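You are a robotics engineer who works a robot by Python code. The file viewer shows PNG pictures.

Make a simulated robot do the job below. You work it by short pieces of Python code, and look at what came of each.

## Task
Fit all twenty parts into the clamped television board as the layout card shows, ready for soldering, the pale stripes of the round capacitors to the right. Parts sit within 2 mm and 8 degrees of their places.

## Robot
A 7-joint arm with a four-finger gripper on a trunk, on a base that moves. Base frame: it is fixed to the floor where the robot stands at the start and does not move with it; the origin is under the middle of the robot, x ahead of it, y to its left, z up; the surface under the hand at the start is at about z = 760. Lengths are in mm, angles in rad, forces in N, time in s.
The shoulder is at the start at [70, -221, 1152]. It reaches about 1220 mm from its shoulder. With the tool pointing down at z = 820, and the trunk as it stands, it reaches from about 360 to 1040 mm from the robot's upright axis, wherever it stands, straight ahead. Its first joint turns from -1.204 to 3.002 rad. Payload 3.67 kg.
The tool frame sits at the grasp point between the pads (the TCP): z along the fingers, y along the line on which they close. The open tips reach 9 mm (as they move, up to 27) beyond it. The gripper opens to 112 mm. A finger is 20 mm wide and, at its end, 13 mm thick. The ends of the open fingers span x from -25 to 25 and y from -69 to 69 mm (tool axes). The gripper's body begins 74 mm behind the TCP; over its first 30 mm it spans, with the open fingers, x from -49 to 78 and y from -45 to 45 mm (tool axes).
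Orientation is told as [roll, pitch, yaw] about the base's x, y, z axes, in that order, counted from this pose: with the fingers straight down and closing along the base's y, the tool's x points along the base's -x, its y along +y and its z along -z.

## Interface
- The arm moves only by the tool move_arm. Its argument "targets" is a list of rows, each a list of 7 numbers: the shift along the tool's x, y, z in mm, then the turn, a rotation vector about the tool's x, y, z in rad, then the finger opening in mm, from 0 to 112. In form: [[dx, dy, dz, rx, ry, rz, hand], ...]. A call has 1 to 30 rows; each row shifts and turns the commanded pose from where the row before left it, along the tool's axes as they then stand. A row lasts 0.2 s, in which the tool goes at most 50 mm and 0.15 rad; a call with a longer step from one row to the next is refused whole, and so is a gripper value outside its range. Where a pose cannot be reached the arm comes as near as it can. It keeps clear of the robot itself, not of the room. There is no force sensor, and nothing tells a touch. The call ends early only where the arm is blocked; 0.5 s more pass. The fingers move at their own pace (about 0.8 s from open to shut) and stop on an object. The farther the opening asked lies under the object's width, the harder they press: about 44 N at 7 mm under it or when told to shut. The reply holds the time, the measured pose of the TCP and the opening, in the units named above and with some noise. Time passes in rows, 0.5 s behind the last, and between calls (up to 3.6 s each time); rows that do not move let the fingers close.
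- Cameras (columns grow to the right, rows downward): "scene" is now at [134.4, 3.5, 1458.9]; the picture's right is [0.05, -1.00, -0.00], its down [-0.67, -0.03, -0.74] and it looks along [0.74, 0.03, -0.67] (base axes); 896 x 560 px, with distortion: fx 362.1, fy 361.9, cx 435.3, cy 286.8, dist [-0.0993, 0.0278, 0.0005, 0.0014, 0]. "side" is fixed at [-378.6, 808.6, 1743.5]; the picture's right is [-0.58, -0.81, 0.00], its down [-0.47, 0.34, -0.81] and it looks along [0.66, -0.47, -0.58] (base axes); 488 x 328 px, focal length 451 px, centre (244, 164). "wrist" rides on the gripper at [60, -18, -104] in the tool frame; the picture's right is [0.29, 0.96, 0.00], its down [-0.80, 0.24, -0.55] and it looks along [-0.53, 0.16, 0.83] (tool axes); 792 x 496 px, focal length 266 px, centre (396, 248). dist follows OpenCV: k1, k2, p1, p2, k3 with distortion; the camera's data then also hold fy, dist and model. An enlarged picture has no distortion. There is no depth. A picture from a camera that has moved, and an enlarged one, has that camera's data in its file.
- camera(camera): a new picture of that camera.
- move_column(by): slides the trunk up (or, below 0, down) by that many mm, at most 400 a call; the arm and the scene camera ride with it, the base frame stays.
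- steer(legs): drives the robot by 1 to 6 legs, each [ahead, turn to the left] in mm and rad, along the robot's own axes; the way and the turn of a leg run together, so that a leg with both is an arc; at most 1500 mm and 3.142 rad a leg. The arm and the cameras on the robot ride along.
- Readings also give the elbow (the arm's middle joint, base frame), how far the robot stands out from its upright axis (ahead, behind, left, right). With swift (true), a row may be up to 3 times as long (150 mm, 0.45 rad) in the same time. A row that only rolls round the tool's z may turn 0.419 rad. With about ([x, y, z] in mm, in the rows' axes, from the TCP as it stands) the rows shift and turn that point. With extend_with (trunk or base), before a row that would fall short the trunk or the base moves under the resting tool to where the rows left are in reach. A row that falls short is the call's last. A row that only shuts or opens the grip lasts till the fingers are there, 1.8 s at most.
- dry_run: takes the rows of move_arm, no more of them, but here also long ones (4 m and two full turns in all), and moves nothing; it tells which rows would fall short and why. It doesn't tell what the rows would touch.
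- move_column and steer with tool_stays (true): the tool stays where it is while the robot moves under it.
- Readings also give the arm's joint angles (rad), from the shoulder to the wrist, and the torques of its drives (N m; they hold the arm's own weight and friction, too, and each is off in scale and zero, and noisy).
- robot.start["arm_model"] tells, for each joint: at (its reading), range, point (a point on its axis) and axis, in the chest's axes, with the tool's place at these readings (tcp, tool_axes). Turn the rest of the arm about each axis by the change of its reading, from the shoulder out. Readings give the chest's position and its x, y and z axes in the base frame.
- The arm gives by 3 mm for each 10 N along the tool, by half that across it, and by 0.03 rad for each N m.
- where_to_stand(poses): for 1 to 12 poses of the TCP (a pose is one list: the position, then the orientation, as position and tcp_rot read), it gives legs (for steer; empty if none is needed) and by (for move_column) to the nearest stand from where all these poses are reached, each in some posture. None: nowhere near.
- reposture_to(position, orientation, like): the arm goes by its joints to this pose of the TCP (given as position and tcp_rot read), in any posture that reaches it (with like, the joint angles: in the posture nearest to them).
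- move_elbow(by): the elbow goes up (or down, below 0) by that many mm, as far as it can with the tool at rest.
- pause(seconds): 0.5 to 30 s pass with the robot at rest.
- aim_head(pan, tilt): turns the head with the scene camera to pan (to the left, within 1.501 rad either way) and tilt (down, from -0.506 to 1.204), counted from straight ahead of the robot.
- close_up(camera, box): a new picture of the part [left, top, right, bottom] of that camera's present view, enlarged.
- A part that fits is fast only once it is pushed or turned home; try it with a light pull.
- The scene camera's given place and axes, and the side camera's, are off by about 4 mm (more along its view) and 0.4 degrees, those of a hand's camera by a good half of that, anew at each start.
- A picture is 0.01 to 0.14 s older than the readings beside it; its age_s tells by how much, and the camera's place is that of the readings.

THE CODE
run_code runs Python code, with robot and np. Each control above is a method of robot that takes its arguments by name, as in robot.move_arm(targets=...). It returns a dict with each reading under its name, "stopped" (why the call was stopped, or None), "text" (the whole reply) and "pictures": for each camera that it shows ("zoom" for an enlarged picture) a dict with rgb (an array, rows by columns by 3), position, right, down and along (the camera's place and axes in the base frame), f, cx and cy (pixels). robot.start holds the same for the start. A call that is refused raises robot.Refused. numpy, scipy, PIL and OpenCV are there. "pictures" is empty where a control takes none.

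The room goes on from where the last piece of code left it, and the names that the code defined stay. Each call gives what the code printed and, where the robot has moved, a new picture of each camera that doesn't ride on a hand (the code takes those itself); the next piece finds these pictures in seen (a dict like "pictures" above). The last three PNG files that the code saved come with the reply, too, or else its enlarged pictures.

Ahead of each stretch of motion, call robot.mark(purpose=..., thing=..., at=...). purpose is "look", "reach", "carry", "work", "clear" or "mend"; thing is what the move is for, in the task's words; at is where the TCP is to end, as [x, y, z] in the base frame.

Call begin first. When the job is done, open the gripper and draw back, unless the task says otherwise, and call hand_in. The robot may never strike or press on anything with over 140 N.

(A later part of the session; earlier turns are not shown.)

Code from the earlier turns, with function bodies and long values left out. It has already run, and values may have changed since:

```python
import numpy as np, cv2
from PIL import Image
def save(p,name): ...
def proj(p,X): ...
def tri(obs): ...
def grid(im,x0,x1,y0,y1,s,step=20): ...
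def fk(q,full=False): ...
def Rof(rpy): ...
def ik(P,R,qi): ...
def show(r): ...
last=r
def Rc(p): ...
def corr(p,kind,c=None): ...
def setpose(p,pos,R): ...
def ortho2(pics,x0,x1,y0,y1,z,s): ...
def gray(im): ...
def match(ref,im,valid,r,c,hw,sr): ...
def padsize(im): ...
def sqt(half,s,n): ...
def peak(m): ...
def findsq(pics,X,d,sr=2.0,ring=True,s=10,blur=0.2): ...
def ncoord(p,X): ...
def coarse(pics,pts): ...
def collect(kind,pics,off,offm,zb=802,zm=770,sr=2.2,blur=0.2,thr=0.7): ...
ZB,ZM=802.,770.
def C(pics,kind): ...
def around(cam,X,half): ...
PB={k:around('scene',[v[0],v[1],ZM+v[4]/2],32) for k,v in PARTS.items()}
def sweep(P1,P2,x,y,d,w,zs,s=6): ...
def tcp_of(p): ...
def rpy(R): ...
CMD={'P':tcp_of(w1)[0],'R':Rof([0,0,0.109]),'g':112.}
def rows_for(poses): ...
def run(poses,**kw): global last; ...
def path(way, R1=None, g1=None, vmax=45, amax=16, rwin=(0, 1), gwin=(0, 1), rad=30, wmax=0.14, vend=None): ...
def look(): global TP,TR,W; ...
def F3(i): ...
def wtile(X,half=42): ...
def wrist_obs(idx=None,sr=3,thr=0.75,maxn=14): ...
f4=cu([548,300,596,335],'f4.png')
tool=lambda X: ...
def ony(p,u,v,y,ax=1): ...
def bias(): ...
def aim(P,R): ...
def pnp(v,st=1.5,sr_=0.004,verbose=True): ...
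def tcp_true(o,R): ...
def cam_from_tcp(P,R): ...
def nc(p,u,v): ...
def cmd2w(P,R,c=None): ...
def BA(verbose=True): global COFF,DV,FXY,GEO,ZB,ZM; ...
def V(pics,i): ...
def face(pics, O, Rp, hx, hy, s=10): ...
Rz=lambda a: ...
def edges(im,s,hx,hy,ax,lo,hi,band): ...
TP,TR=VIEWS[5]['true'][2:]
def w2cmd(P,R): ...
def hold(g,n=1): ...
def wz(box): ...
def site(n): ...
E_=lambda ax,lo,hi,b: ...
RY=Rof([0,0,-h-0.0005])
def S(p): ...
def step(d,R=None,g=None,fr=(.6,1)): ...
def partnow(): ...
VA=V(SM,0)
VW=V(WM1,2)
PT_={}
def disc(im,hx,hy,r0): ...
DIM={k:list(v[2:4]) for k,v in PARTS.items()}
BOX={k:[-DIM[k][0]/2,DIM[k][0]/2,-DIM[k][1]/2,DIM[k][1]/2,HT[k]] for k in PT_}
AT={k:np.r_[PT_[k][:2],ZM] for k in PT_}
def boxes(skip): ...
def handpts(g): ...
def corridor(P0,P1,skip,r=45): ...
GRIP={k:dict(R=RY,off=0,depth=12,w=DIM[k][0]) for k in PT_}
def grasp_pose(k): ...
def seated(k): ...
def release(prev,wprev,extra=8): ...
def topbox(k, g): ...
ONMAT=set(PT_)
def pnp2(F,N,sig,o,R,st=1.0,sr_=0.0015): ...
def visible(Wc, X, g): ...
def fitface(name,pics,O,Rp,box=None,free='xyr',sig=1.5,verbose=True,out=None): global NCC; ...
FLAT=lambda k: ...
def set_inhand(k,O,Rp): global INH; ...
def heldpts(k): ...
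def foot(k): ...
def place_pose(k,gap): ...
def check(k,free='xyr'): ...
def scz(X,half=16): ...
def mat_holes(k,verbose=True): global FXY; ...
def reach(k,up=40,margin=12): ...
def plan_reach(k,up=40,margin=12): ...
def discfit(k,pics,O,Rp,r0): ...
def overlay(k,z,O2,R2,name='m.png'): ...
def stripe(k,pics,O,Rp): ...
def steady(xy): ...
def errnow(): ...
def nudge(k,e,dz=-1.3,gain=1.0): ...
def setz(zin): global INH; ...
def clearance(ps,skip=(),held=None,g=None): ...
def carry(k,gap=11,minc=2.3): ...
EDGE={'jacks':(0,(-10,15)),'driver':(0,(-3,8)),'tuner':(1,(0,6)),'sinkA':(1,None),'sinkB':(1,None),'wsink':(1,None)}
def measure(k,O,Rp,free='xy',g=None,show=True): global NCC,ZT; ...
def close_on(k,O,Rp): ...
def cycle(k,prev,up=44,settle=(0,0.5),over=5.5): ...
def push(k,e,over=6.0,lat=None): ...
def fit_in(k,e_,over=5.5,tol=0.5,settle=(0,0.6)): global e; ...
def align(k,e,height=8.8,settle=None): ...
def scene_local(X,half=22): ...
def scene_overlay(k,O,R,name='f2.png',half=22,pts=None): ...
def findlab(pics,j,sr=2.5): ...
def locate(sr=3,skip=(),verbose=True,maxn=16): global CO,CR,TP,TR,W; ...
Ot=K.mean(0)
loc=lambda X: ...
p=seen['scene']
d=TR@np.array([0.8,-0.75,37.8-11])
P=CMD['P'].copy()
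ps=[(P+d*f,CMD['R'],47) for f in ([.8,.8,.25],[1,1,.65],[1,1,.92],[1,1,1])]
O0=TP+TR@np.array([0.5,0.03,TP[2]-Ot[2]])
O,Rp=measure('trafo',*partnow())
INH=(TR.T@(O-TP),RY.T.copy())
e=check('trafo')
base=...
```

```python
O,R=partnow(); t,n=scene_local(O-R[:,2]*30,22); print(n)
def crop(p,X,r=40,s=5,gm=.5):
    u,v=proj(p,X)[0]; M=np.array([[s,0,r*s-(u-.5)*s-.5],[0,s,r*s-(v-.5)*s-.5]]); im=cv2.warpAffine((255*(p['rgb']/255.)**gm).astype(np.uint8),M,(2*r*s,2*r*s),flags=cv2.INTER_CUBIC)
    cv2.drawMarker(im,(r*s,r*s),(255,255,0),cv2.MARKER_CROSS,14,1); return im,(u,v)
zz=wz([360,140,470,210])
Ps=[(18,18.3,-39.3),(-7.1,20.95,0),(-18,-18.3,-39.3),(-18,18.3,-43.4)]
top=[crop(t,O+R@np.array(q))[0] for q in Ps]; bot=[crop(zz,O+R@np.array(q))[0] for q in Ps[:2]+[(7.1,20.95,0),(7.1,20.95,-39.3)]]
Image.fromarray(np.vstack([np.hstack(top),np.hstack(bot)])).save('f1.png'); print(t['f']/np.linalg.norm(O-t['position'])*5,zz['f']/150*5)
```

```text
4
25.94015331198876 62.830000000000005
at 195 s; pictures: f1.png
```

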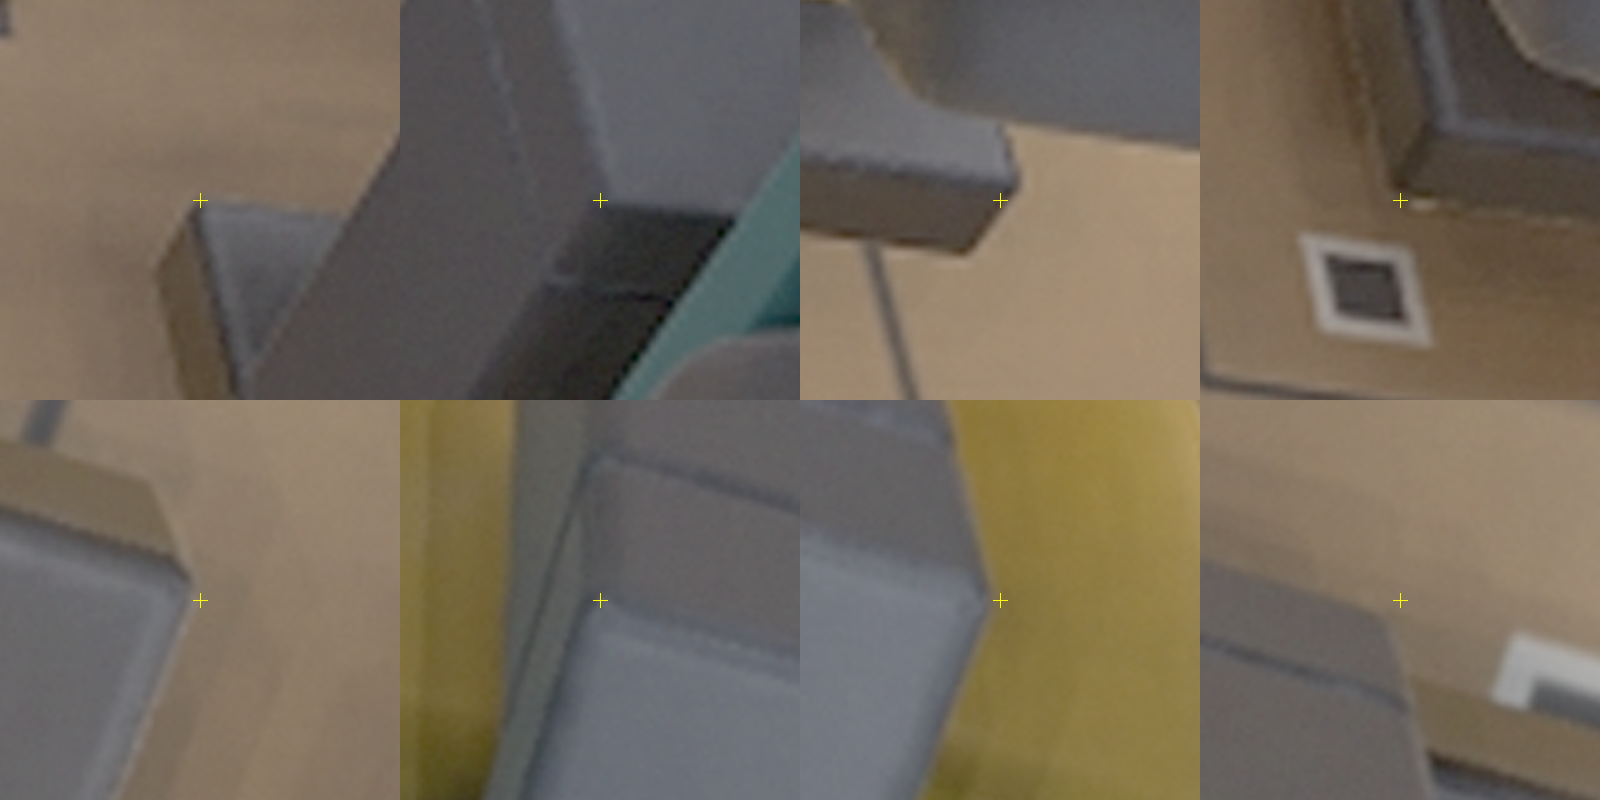

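```python
e=e+[0,-0.15,0]
e=fit_in('trafo',e,over=6.5); scene_overlay('trafo',*partnow(),pts=base,half=26)
```

```text
t 195.8 holes 3 labels 5 rms 0.01 sdz 0.18
  tcp [495.94 -15.88 858.74] rpy [   -2.01     3.22 -1574.34] | -cmd [ 0.16 -0.32 -1.22] | read-tcp [-0.33  1.02 -0.63] grip 34.0
  edges x [-0.04 -0.55] y [ 0.05 -0.02]
  in tool [0.04 0.03 8.2 ] | pins off [ 0.34 -0.78] foot height 8.4 part rpy [ 3.22  2.01 -3.03]
t 196.4 holes 4 labels 5 rms 0.02 sdz 0.10
  tcp [495.71 -14.98 857.86] rpy [   -2.98     3.25 -1573.65] | -cmd [ 0.22 -0.08 -0.8 ] | read-tcp [ 0.43 -0.16 -0.09] grip 34.0
  edges x [-0.04 -0.55] y [ 0.05 -0.03]
  in tool [0.05 0.03 8.2 ] | pins off [0.05 0.13] foot height 7.52 part rpy [ 3.25  2.98 -2.34]
t 197.3 holes 4 labels 4 rms 0.02 sdz 0.10
  tcp [495.56 -15.04 850.41] rpy [   -0.14     3.71 -1572.76] | -cmd [ 0.09 -0.04  5.77] | read-tcp [-0.51 -0.04  0.17] grip 34.0
  edges x [-0.04 -0.55] y [-0.06 -0.06]
  in tool [-0.01  0.03  8.2 ] | pins off [0.06 0.04] foot height 0.07 part rpy [ 3.71  0.14 -1.46]
  torques [23.08, -10.69, 5.87, -4.92, 0.12, 0.06, 0.11]
scene marks 1
at 197 s; pictures: scene, side, face.png, m.png, f2.png
```

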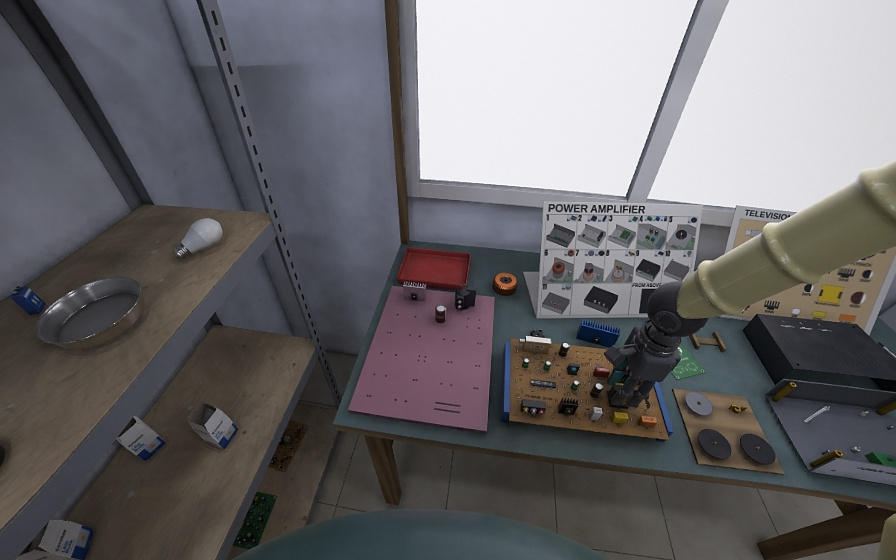

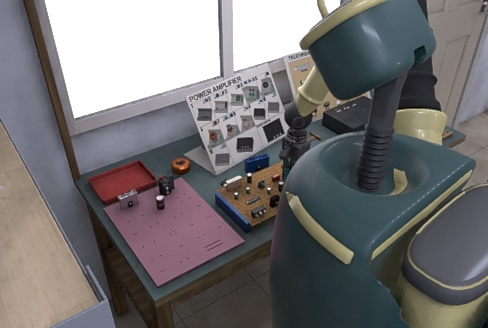

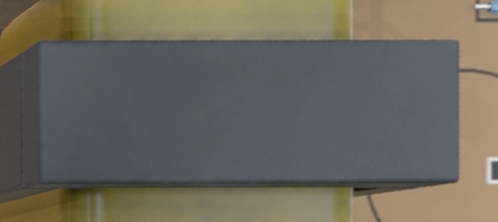

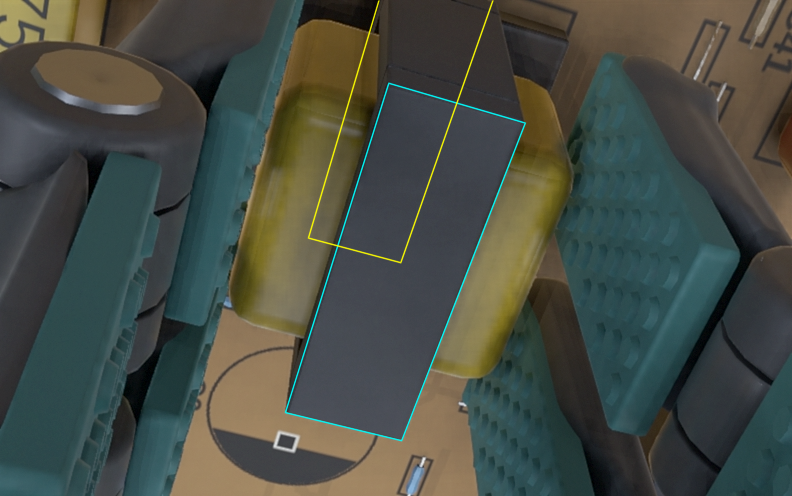

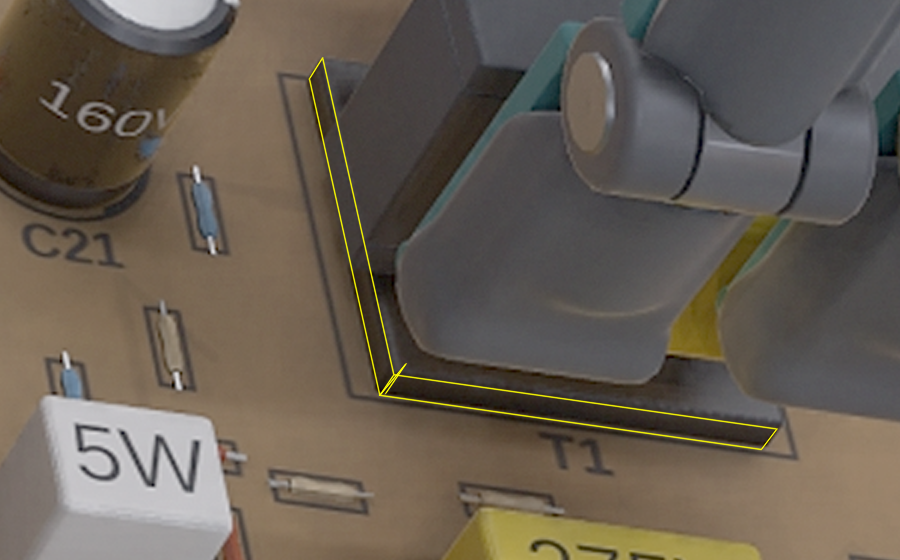

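```python
VB=V([PB['fly']],1); rows=[]
for z in (0,45,52,58):
    rows.append(np.hstack([grid(ortho2(p,715,790,290,365,ZM+z,6)[0],715,790,290,365,6,10) for p in (VA,VB,VW)]))
x=np.vstack(rows[1:]); Image.fromarray((255*(x/255.)**.55).astype(np.uint8)).save('fly.png')
Image.fromarray((255*(rows[0]/255.)**.55).astype(np.uint8)).save('fly0.png')
x=scz(np.array([752,333,ZM+30]),22); Image.fromarray((255*(x['rgb']/255.)**.55).astype(np.uint8)).save('fly1.png')
```

```text
at 197 s; pictures: fly.png, fly0.png, fly1.png
```

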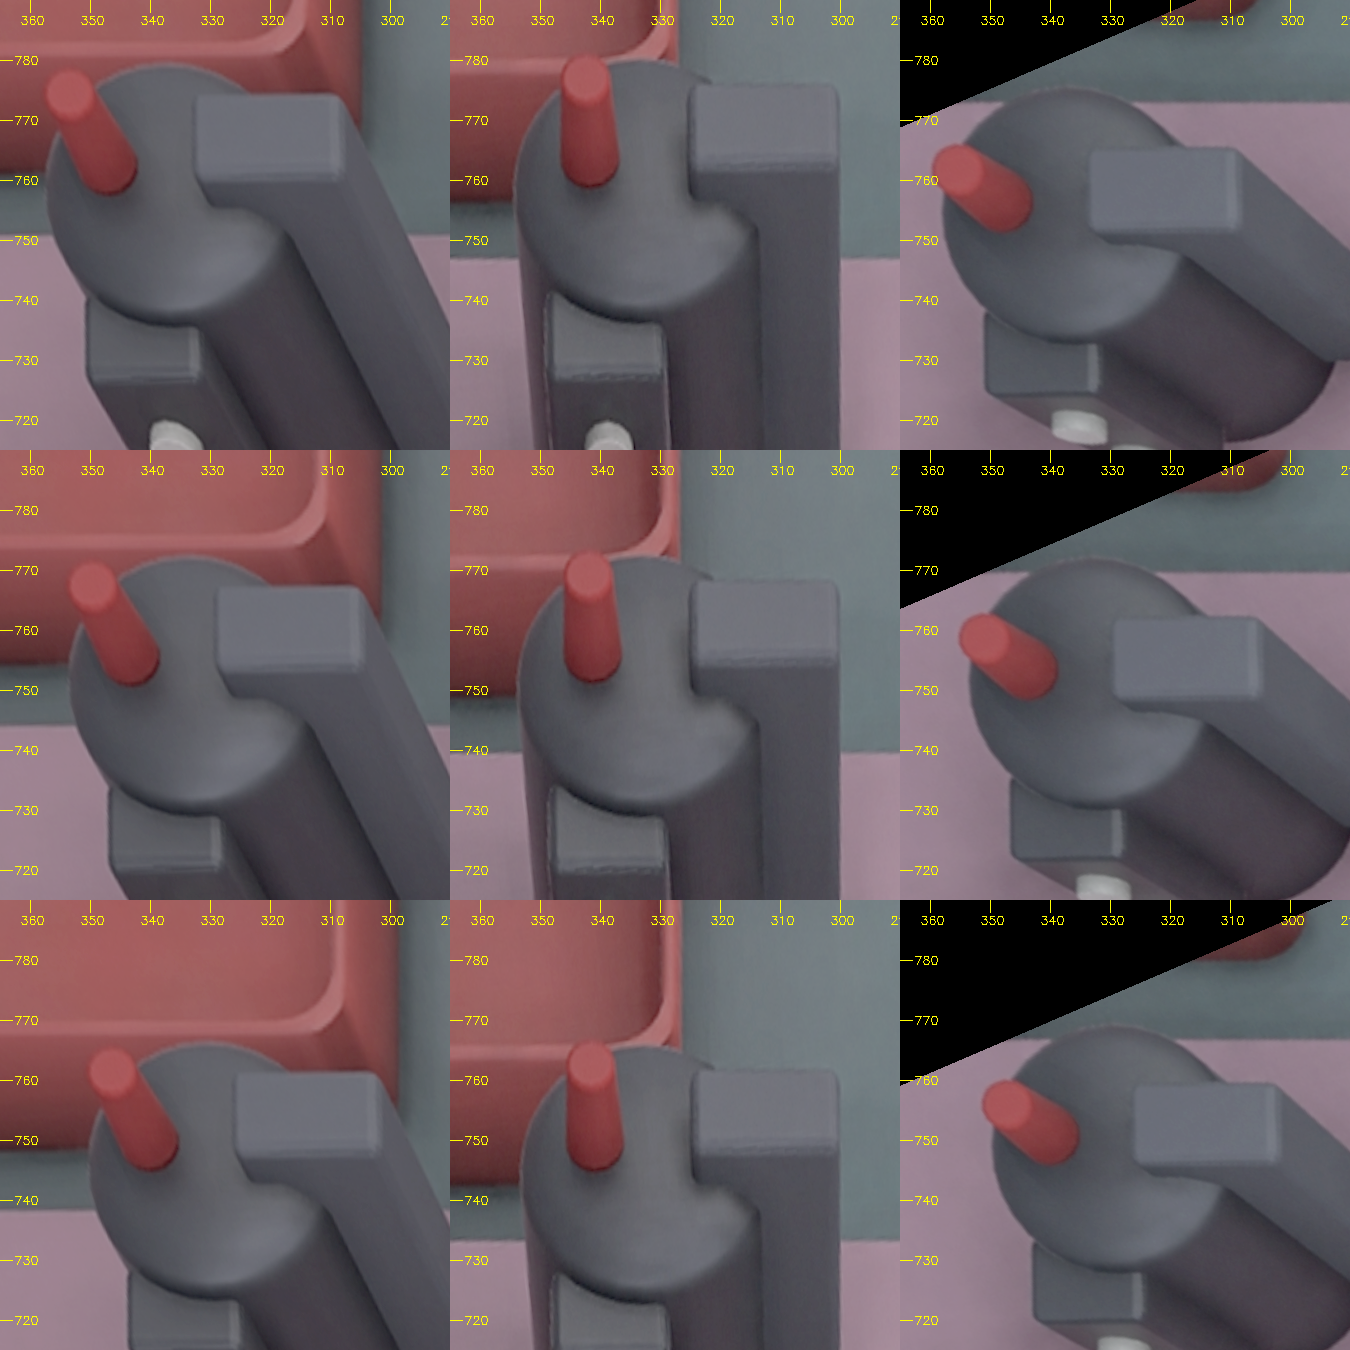

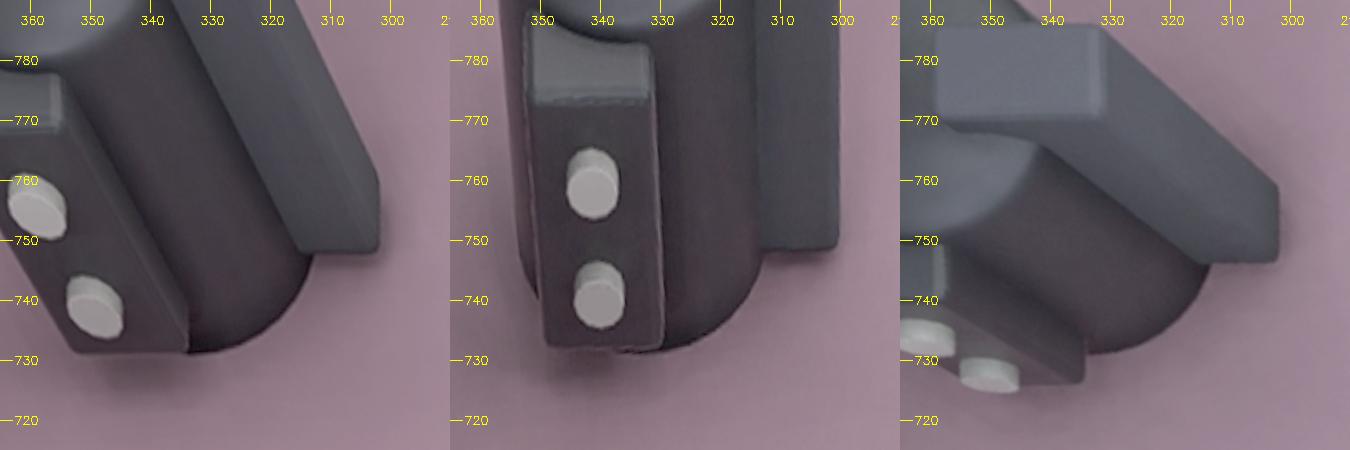

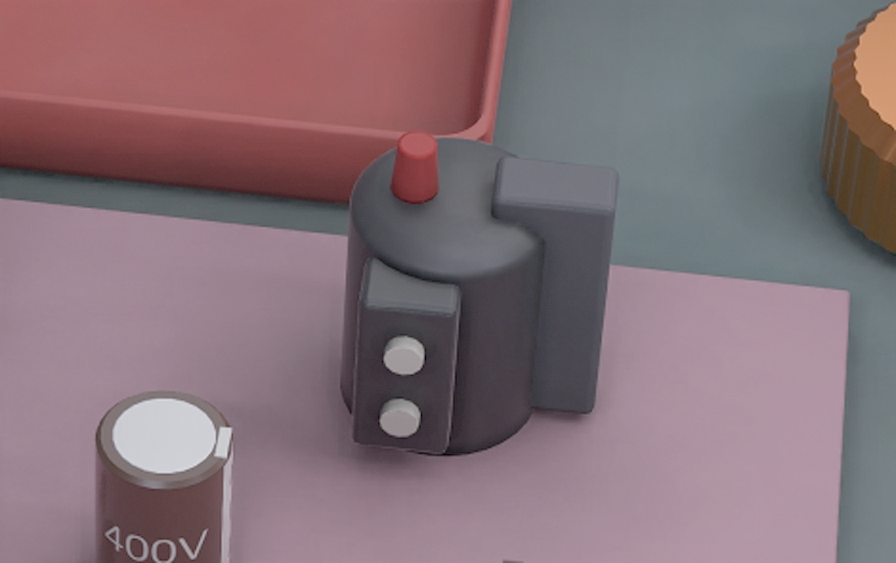

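```python
BOX['fly']=[-31,20.5,-32.5,20.5,62]; GRIP['c400'].update(off=0,w=26,depth=16)
release('trafo',last['grip_width'],extra=5.5); seated('trafo')
BIASM=np.array([-1.4,0.7,-0.6])
O,Rp=reach('c400',up=54,margin=11); Image.open('m.png').save('m0.png')
assert NCC>0.6 and np.linalg.norm(O-PT_['c400'])<1.5
et=TR.T@(O-TP); d=TR@np.array([et[0]*(abs(et[0])>.5),et[1]*(abs(et[1])>.5),0]); print(d)
P=CMD['P']+d; run(([(P,CMD['R'],CMD['g'])] if d.any() else [])+[(P,CMD['R'],16)]); locate()
O,Rp=measure('c400',O,Rp); print(TR.T@(O-TP)); save(W,'w.png')
```

```text
reach 17 rows; clearance {'fly': 3.8, 'sinkB': 4.3, 'c275': 10.3, 'fuse': 14.5}
t 201.7 holes 21 labels 0 rms 0.09 sdz 0.15
  tcp [690.18 384.14 825.87] rpy [   -4.85     4.77 -1573.05] | -cmd [1.08 1.8  1.22] | read-tcp [-0.34 -0.11 -0.75] grip 37.4
  disc moved [ 0.06 -0.06] r 10.07 res 0.015 ncc 0.95 stripe 0.0 halfwidth 0.34
  in tool [-1.22 -2.35 12.83] joints [2.114, 0.054, 0.538, 1.641, -0.777, -0.712, 2.578]
[-2.36 -1.21  0.01]
t 202.4 holes 19 labels 0 rms 0.09 sdz 0.15
  tcp [687.29 382.07 825.49] rpy [   -4.54     4.73 -1572.89] | -cmd [0.55 0.94 0.83] | read-tcp [-0.4   0.41 -0.25] grip 25.1
  disc moved [-0.56 -0.2 ] r 10.08 res 0.028 ncc 0.93 stripe 0.0 halfwidth 0.34
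[ 0.66 -0.03 12.44]
at 202 s; pictures: scene, side, m0.png, m.png, w.png
```

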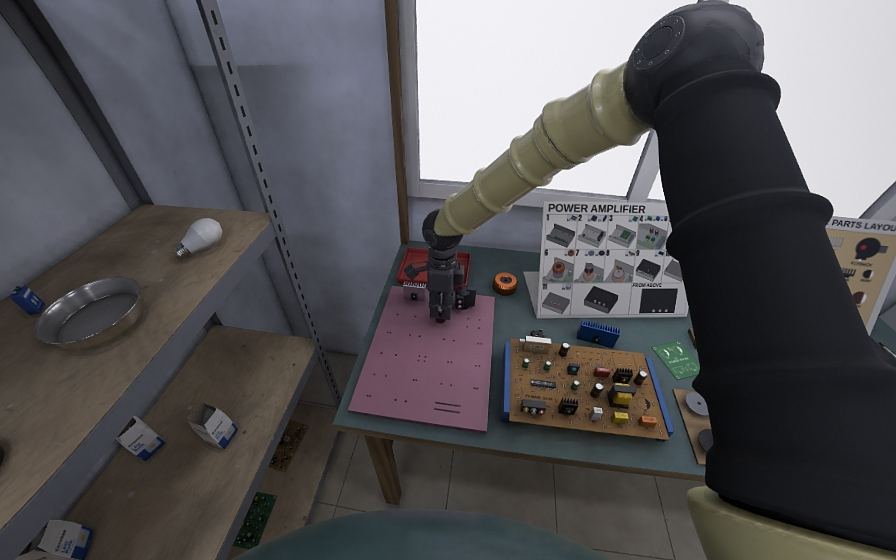

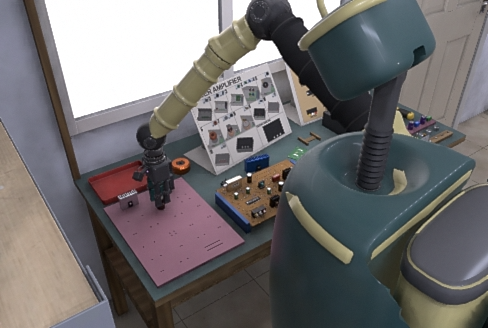

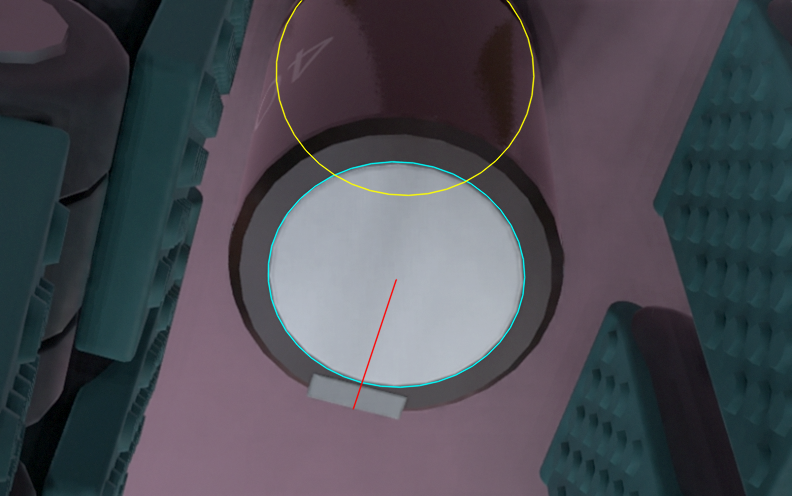

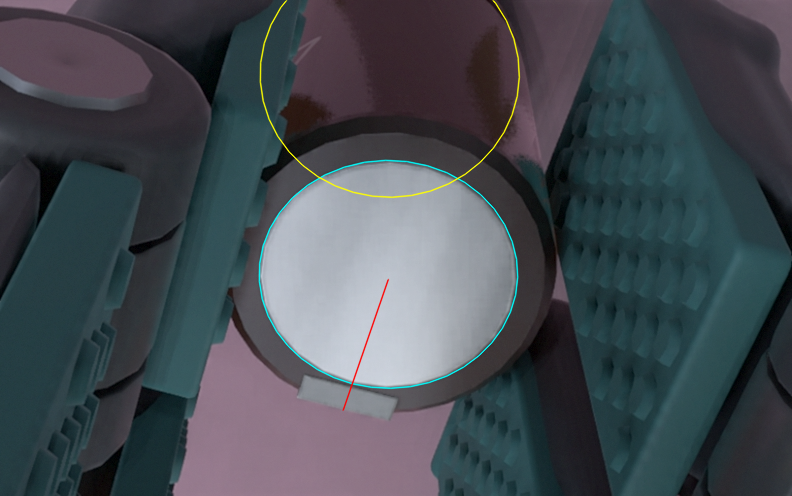

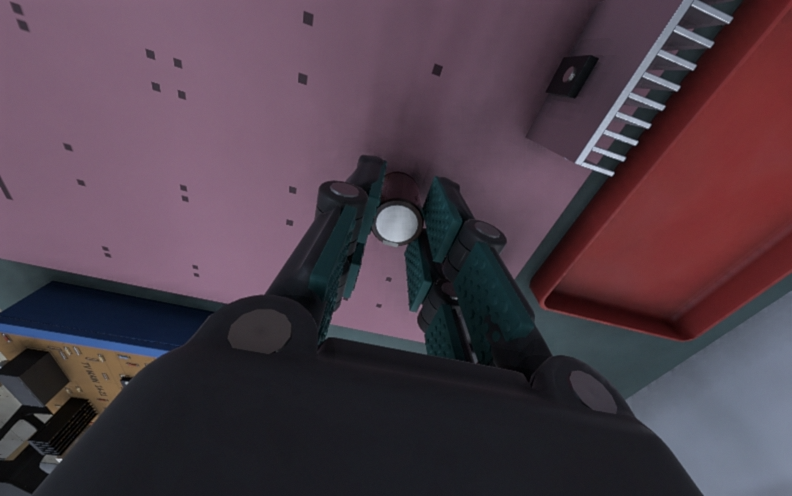

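```python
set_inhand('c400',O,Rp); ONMAT.discard('c400'); AT.pop('c400'); BIAS=np.array([-0.3,0.2,-0.7])
carry('c400'); e=check('c400'); mat_holes('c400'); scene_overlay('c400',*partnow(),half=24); print(last['joint angles'])
```

```text
carry 18 rows; clearance {'fly': 5.5, 'trafo': 8.8, 'sinkB': 12.8, 'c160b': 18.8}
t 206.5 holes 6 labels 2 rms 0.01 sdz 0.20
  tcp [496.11 -71.08 864.83] rpy [   -0.76     6.02 -1573.01] | -cmd [ 1.26 -1.28 -0.15] | read-tcp [ 0.57  0.24 -0.47] grip 25.1
  disc moved [ 0.   -0.02] r 10.06 res 0.026 ncc 0.93 stripe 0.01 halfwidth 0.34
  in tool [ 0.65 -0.03 12.44] | pins off [ 1.52 -1.42] foot height 11.56 part rpy [ 1.29  0.75 -0.12]
  mat holes vs assumed [[-0.01, -0.01], [-0.01, 0.04]] scene shift [0.06 0.64]
scene marks 1
[2.655, 0.684, -0.129, 2.265, -1.208, -0.552, 2.346]
at 206 s; pictures: scene, side, m.png, f2.png
```

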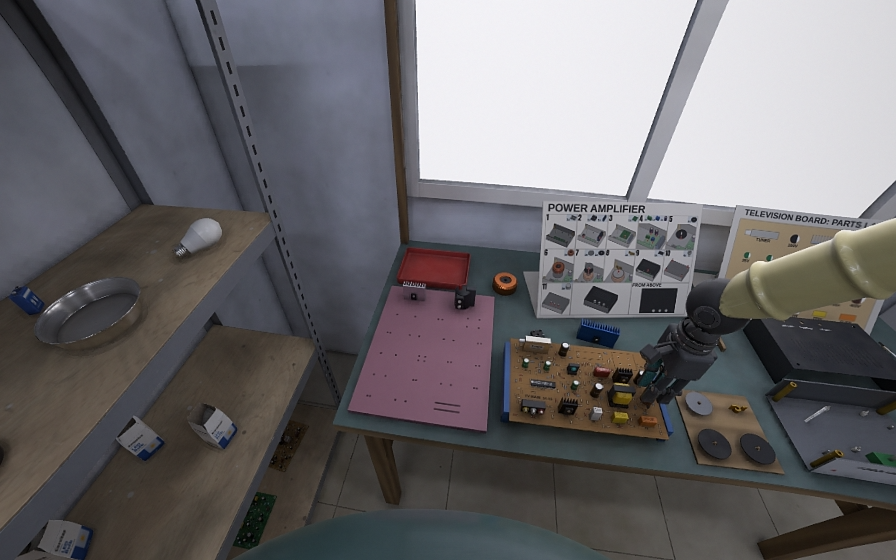

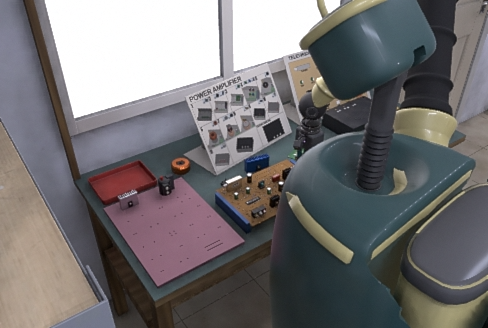

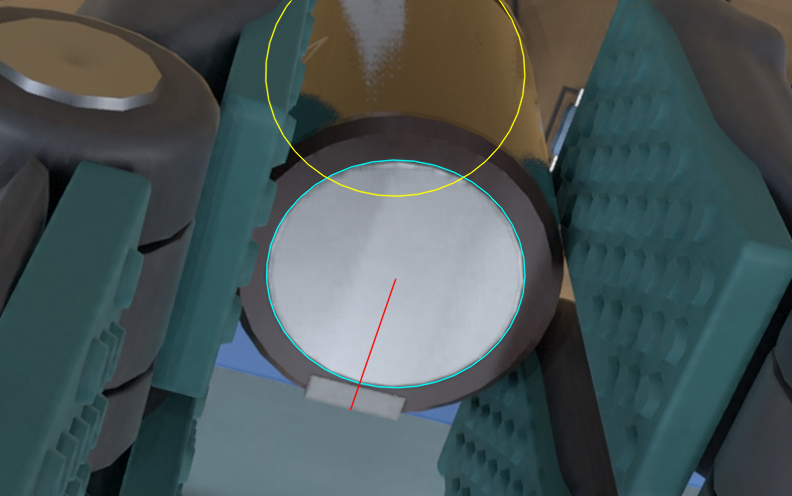

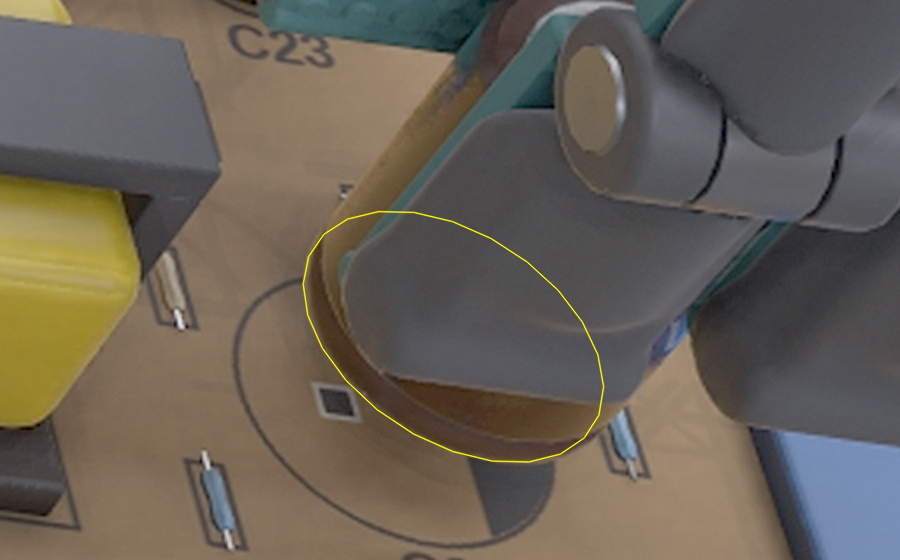

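```python
e=fit_in('c400',e,over=6.3); scene_overlay('c400',*partnow(),half=24)
```

```text
t 207.2 holes 6 labels 2 rms 0.02 sdz 0.21
  tcp [494.93 -70.62 862.36] rpy [   -0.55     5.17 -1572.72] | -cmd [ 1.04 -1.    0.13] | read-tcp [-0.77  0.74  0.45] grip 25.1
  disc moved [-0. -0.] r 10.07 res 0.029 ncc 0.93 stripe 0.01 halfwidth 0.34
  in tool [ 0.65 -0.03 12.44] | pins off [ 0.34 -1.01] foot height 9.08 part rpy [0.43 0.55 0.17]
t 207.7 holes 6 labels 2 rms 0.01 sdz 0.21
  tcp [494.12 -69.19 861.18] rpy [    0.55     4.95 -1572.51] | -cmd [ 0.53 -0.42  0.26] | read-tcp [ 0.32 -0.26 -0.59] grip 25.1
  disc moved [ 0.01 -0.  ] r 10.06 res 0.032 ncc 0.93 stripe 0.01 halfwidth 0.34
  in tool [ 0.64 -0.02 12.44] | pins off [-0.39  0.41] foot height 7.9 part rpy [ 0.22 -0.55  0.37]
t 208.6 holes 5 labels 2 rms 0.01 sdz 0.23
  tcp [494.45 -69.13 853.55] rpy [   -0.76     4.56 -1573.17] | -cmd [ 0.58 -0.07  6.83] | read-tcp [ 0.15  0.22 -0.31] grip 25.1
  disc moved [ 0.02 -0.  ] r 10.07 res 0.023 ncc 0.93 stripe 0.005 halfwidth 0.34
  in tool [ 0.64 -0.   12.44] | pins off [-0.11  0.45] foot height 0.27 part rpy [-0.17  0.75 -0.28]
  torques [18.04, -13.09, 4.81, -5.95, 0.04, -0.04, -0.08]
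scene marks 0
at 209 s; pictures: scene, side, m.png, f2.png
```

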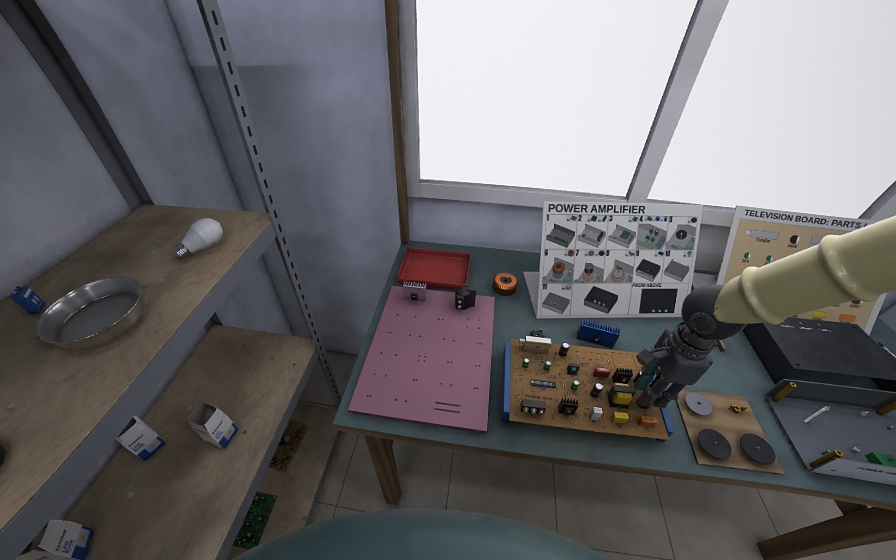

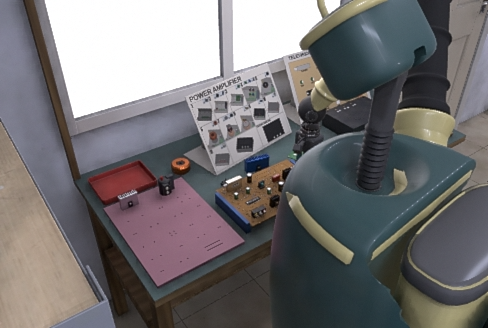

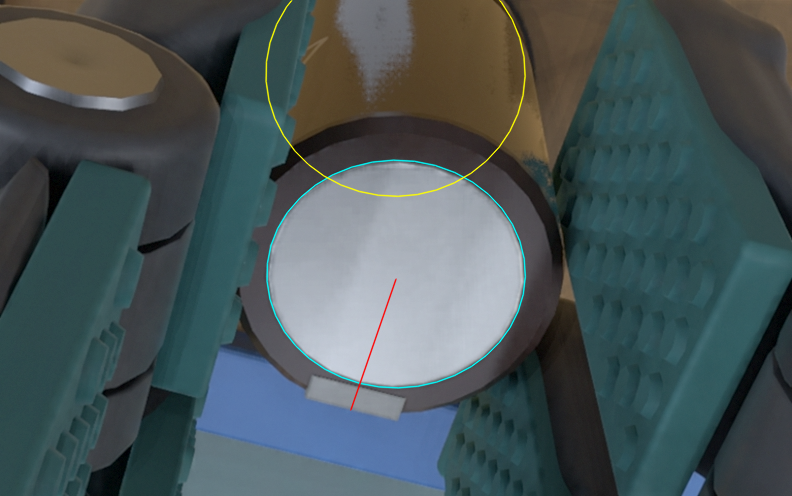

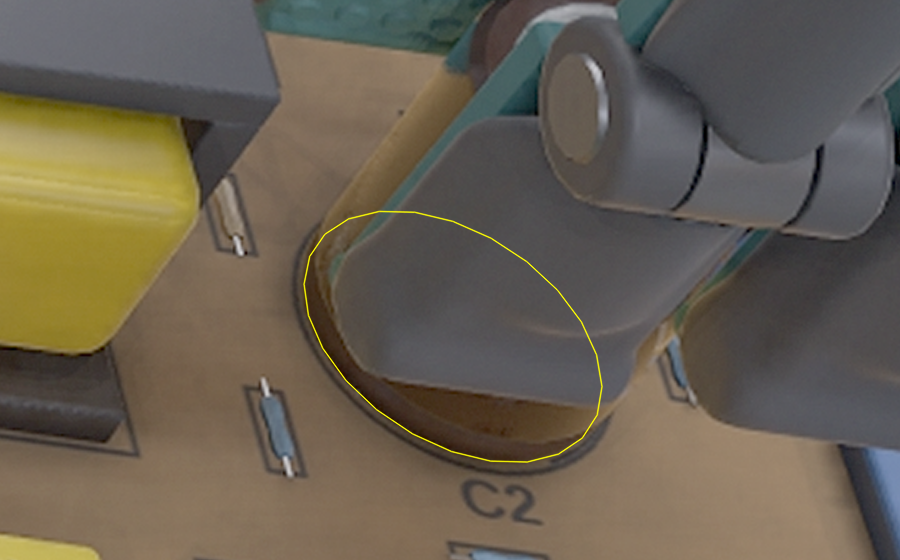

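```python
EDGE['wsink']=(1,(1,7)); PT_['wsink'][0]=754.6; BIASM=np.array([-0.3,1.0,0.2])
release('c400',26.5,extra=7); seated('c400')
O,Rp=reach('wsink',up=54); Image.open('m.png').save('m0.png')
assert np.linalg.norm(O-PT_['wsink'])<1.5
close_on('wsink',O,Rp)
```

```text
reach 20 rows; clearance {'trafo': 8.0, 'sinkB': 8.9, 'c160b': 14.0, 'fuse': 15.4}
t 213.8 holes 14 labels 0 rms 0.12 sdz 0.29
  tcp [755.42 462.42 834.  ] rpy [    1.85     2.71 -1572.89] | -cmd [0.52 0.38 1.35] | read-tcp [0.18 0.64 0.33] grip 29.4
  edges x [-0.1   0.16] y [-1.55  1.46]
  in tool [ 0.59 -0.84 13.15] joints [2.005, -0.037, 0.611, 1.351, -0.723, -0.873, 2.513]
t 214.5 holes 16 labels 0 rms 0.11 sdz 0.24
  tcp [754.31 463.43 833.86] rpy [    1.33     2.77 -1573.  ] | -cmd [0.3  1.39 1.21] | read-tcp [ 0.54  0.41 -0.25] grip 17.9
  edges x [-0.21  1.43] y [-1.47  1.64]
  in tool [-0.42  0.03 13.01] yaw 0.0
at 215 s; pictures: scene, side, m0.png, face.png, m.png
```

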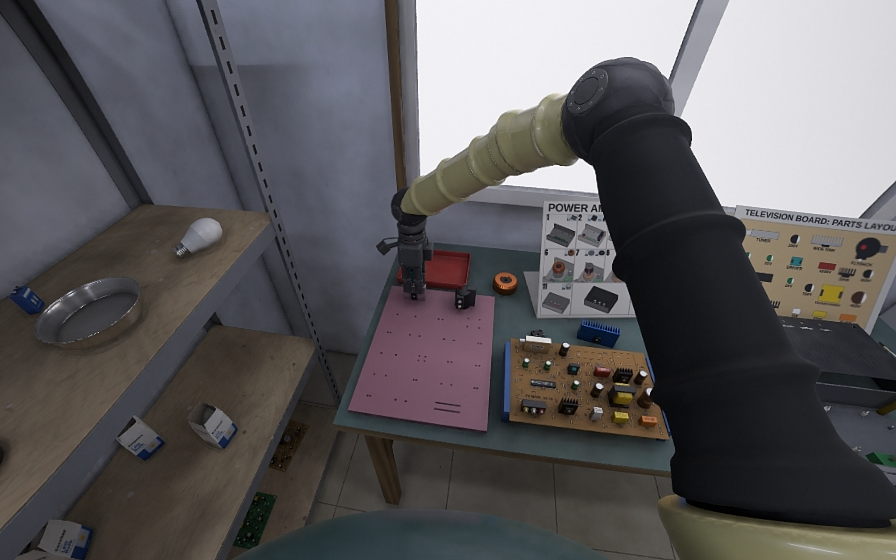

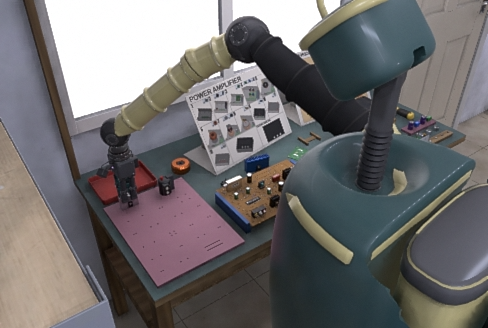

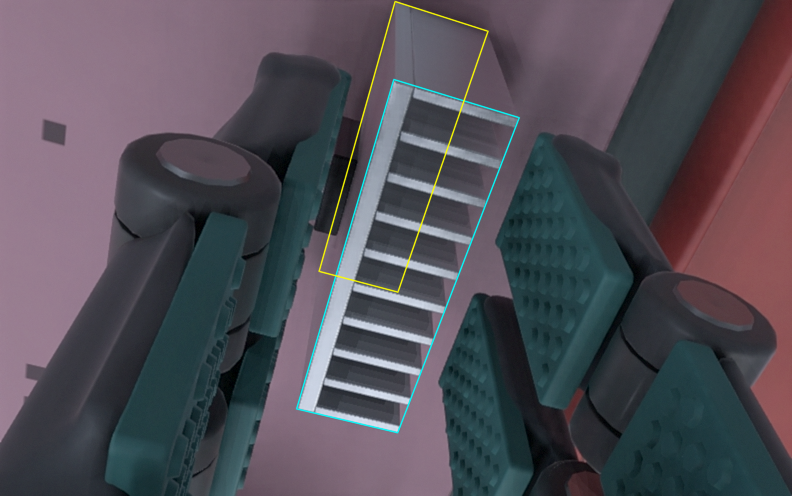

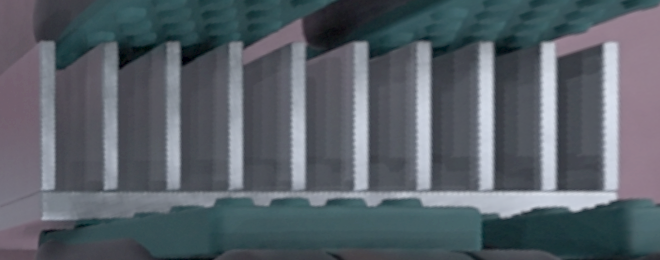

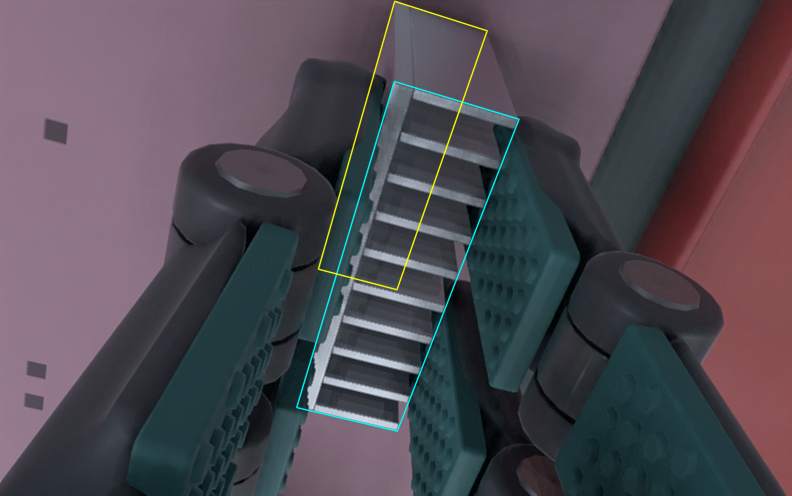

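```python
DIM['wsink']=[18,54.9]; BIAS=np.array([0.0,0.0,-0.4])
carry('wsink'); e=check('wsink'); mat_holes('wsink')
wpts=[(9,29,-49.9),(-9,29,-49.9),(-9,-29,-49.9),(-9,-29,-30)]
scene_overlay('wsink',*partnow(),half=28,pts=wpts); print(last['joint angles'])
```

```text
carry 17 rows; clearance {'tuner': 15.4, 'fly': 18.0, 'c160a': 18.3, 'driver': 27.2}
t 218.4 holes 1 labels 1 rms 0.00 sdz 0.29
  tcp [604.12  27.63 872.21] rpy [    0.83     2.52 -1573.37] | -cmd [-0.45  0.18 -0.84] | read-tcp [-0.67  0.81 -0.7 ] grip 17.9
  edges x [-0.19  1.45] y [0.09 0.1 ]
  in tool [-0.33  0.03 13.01] | pins off [-0.39  0.26] foot height 10.56 part rpy [-0.25 -0.83 -2.08]
  mat holes vs assumed [[0.16, 0.17], [0.16, 0.08]] scene shift [0.38 0.51]
scene marks 4
[2.443, 0.579, 0.178, 2.063, -1.051, -0.649, 2.379]
at 218 s; pictures: scene, side, face.png, m.png, f2.png
```

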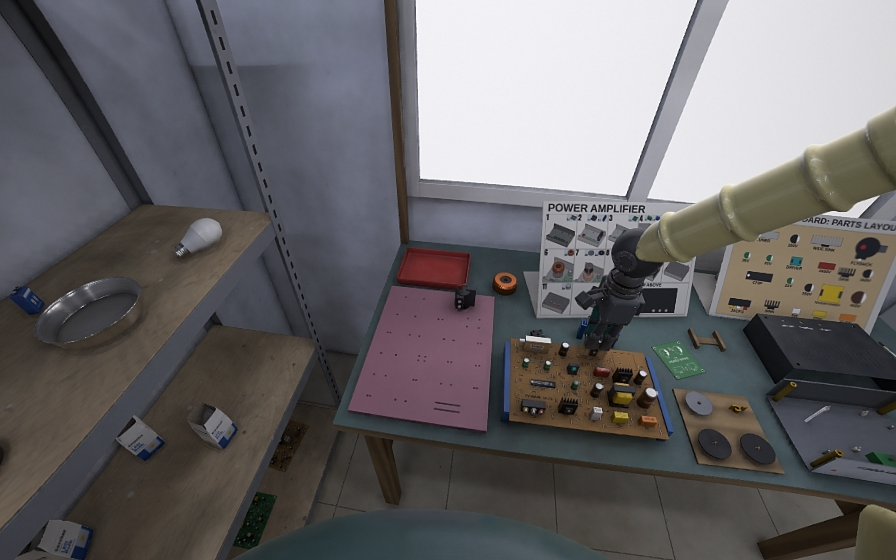

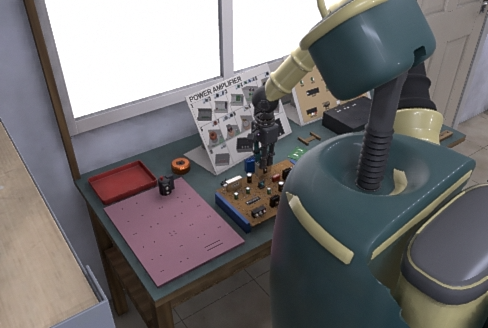

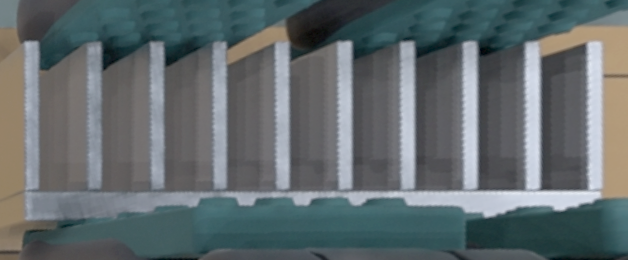

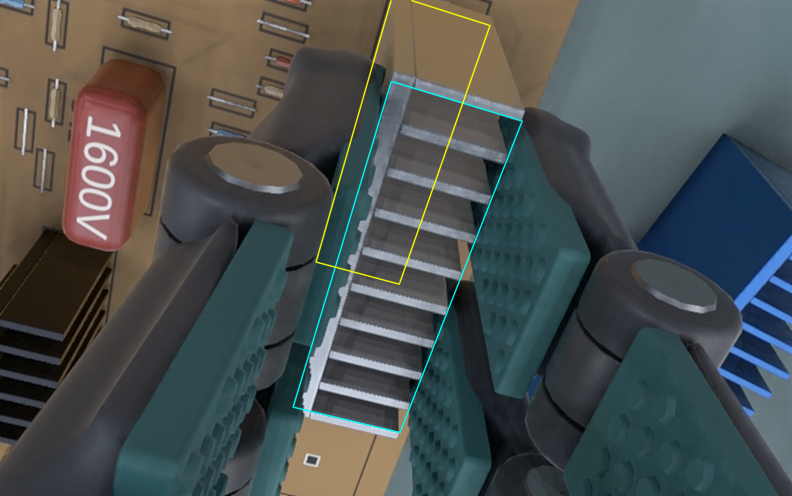

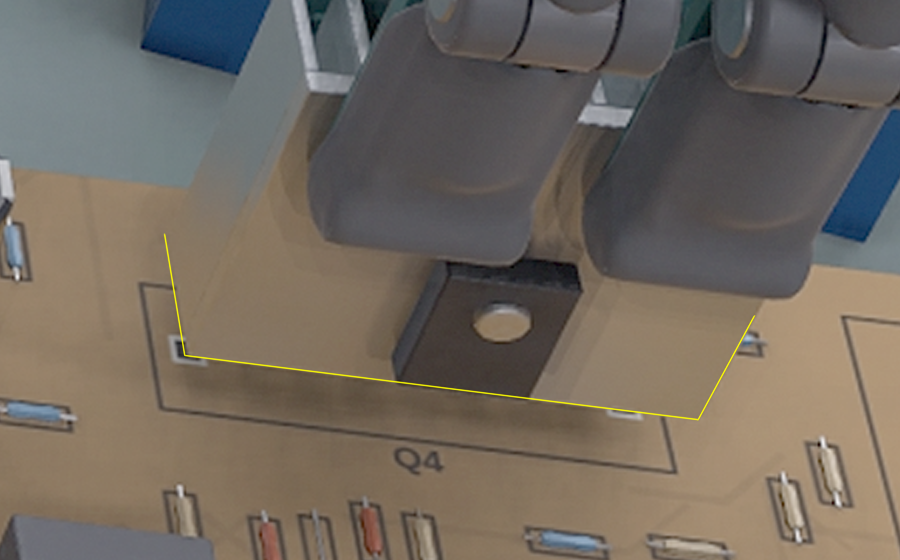

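```python
e=align('wsink',e); scene_overlay('wsink',*partnow(),half=28,pts=wpts,name='f1.png')
if np.abs(e[:2]).max()>0.5: e=nudge('wsink',e,gain=.85)
assert np.abs(e[:2]).max()<0.6
e=push('wsink',e,over=6.5); scene_overlay('wsink',*partnow(),half=28,pts=wpts)
```

```text
t 219.1 holes 1 labels 1 rms 0.00 sdz 0.29
  tcp [604.91  26.97 871.05] rpy [    1.11     2.44 -1573.26] | -cmd [ 0.09  0.03 -0.2 ] | read-tcp [-0.06  0.3   0.04] grip 17.9
  edges x [-0.17  1.45] y [-0.    0.01]
  in tool [-0.32  0.03 13.01] | pins off [ 0.42 -0.41] foot height 9.4 part rpy [-0.33 -1.11 -1.97]
scene marks 4
t 220.0 holes 1 labels 1 rms 0.00 sdz 0.29
  tcp [604.63  27.77 861.85] rpy [    1.33     3.12 -1571.5 ] | -cmd [0.09 0.55 6.5 ] | read-tcp [ 0.14  0.45 -0.39] grip 17.9
  edges x [-0.16  1.43] y [-0.02 -0.03]
  in tool [-0.35  0.03 13.01] | pins off [0.16 0.41] foot height 0.2 part rpy [ 0.34 -1.33 -0.2 ]
  torques [27.31, -11.26, 6.05, -8.23, -0.3, 0.29, 0.02]
scene marks 4
at 220 s; pictures: scene, side, face.png, m.png, f2.png
```

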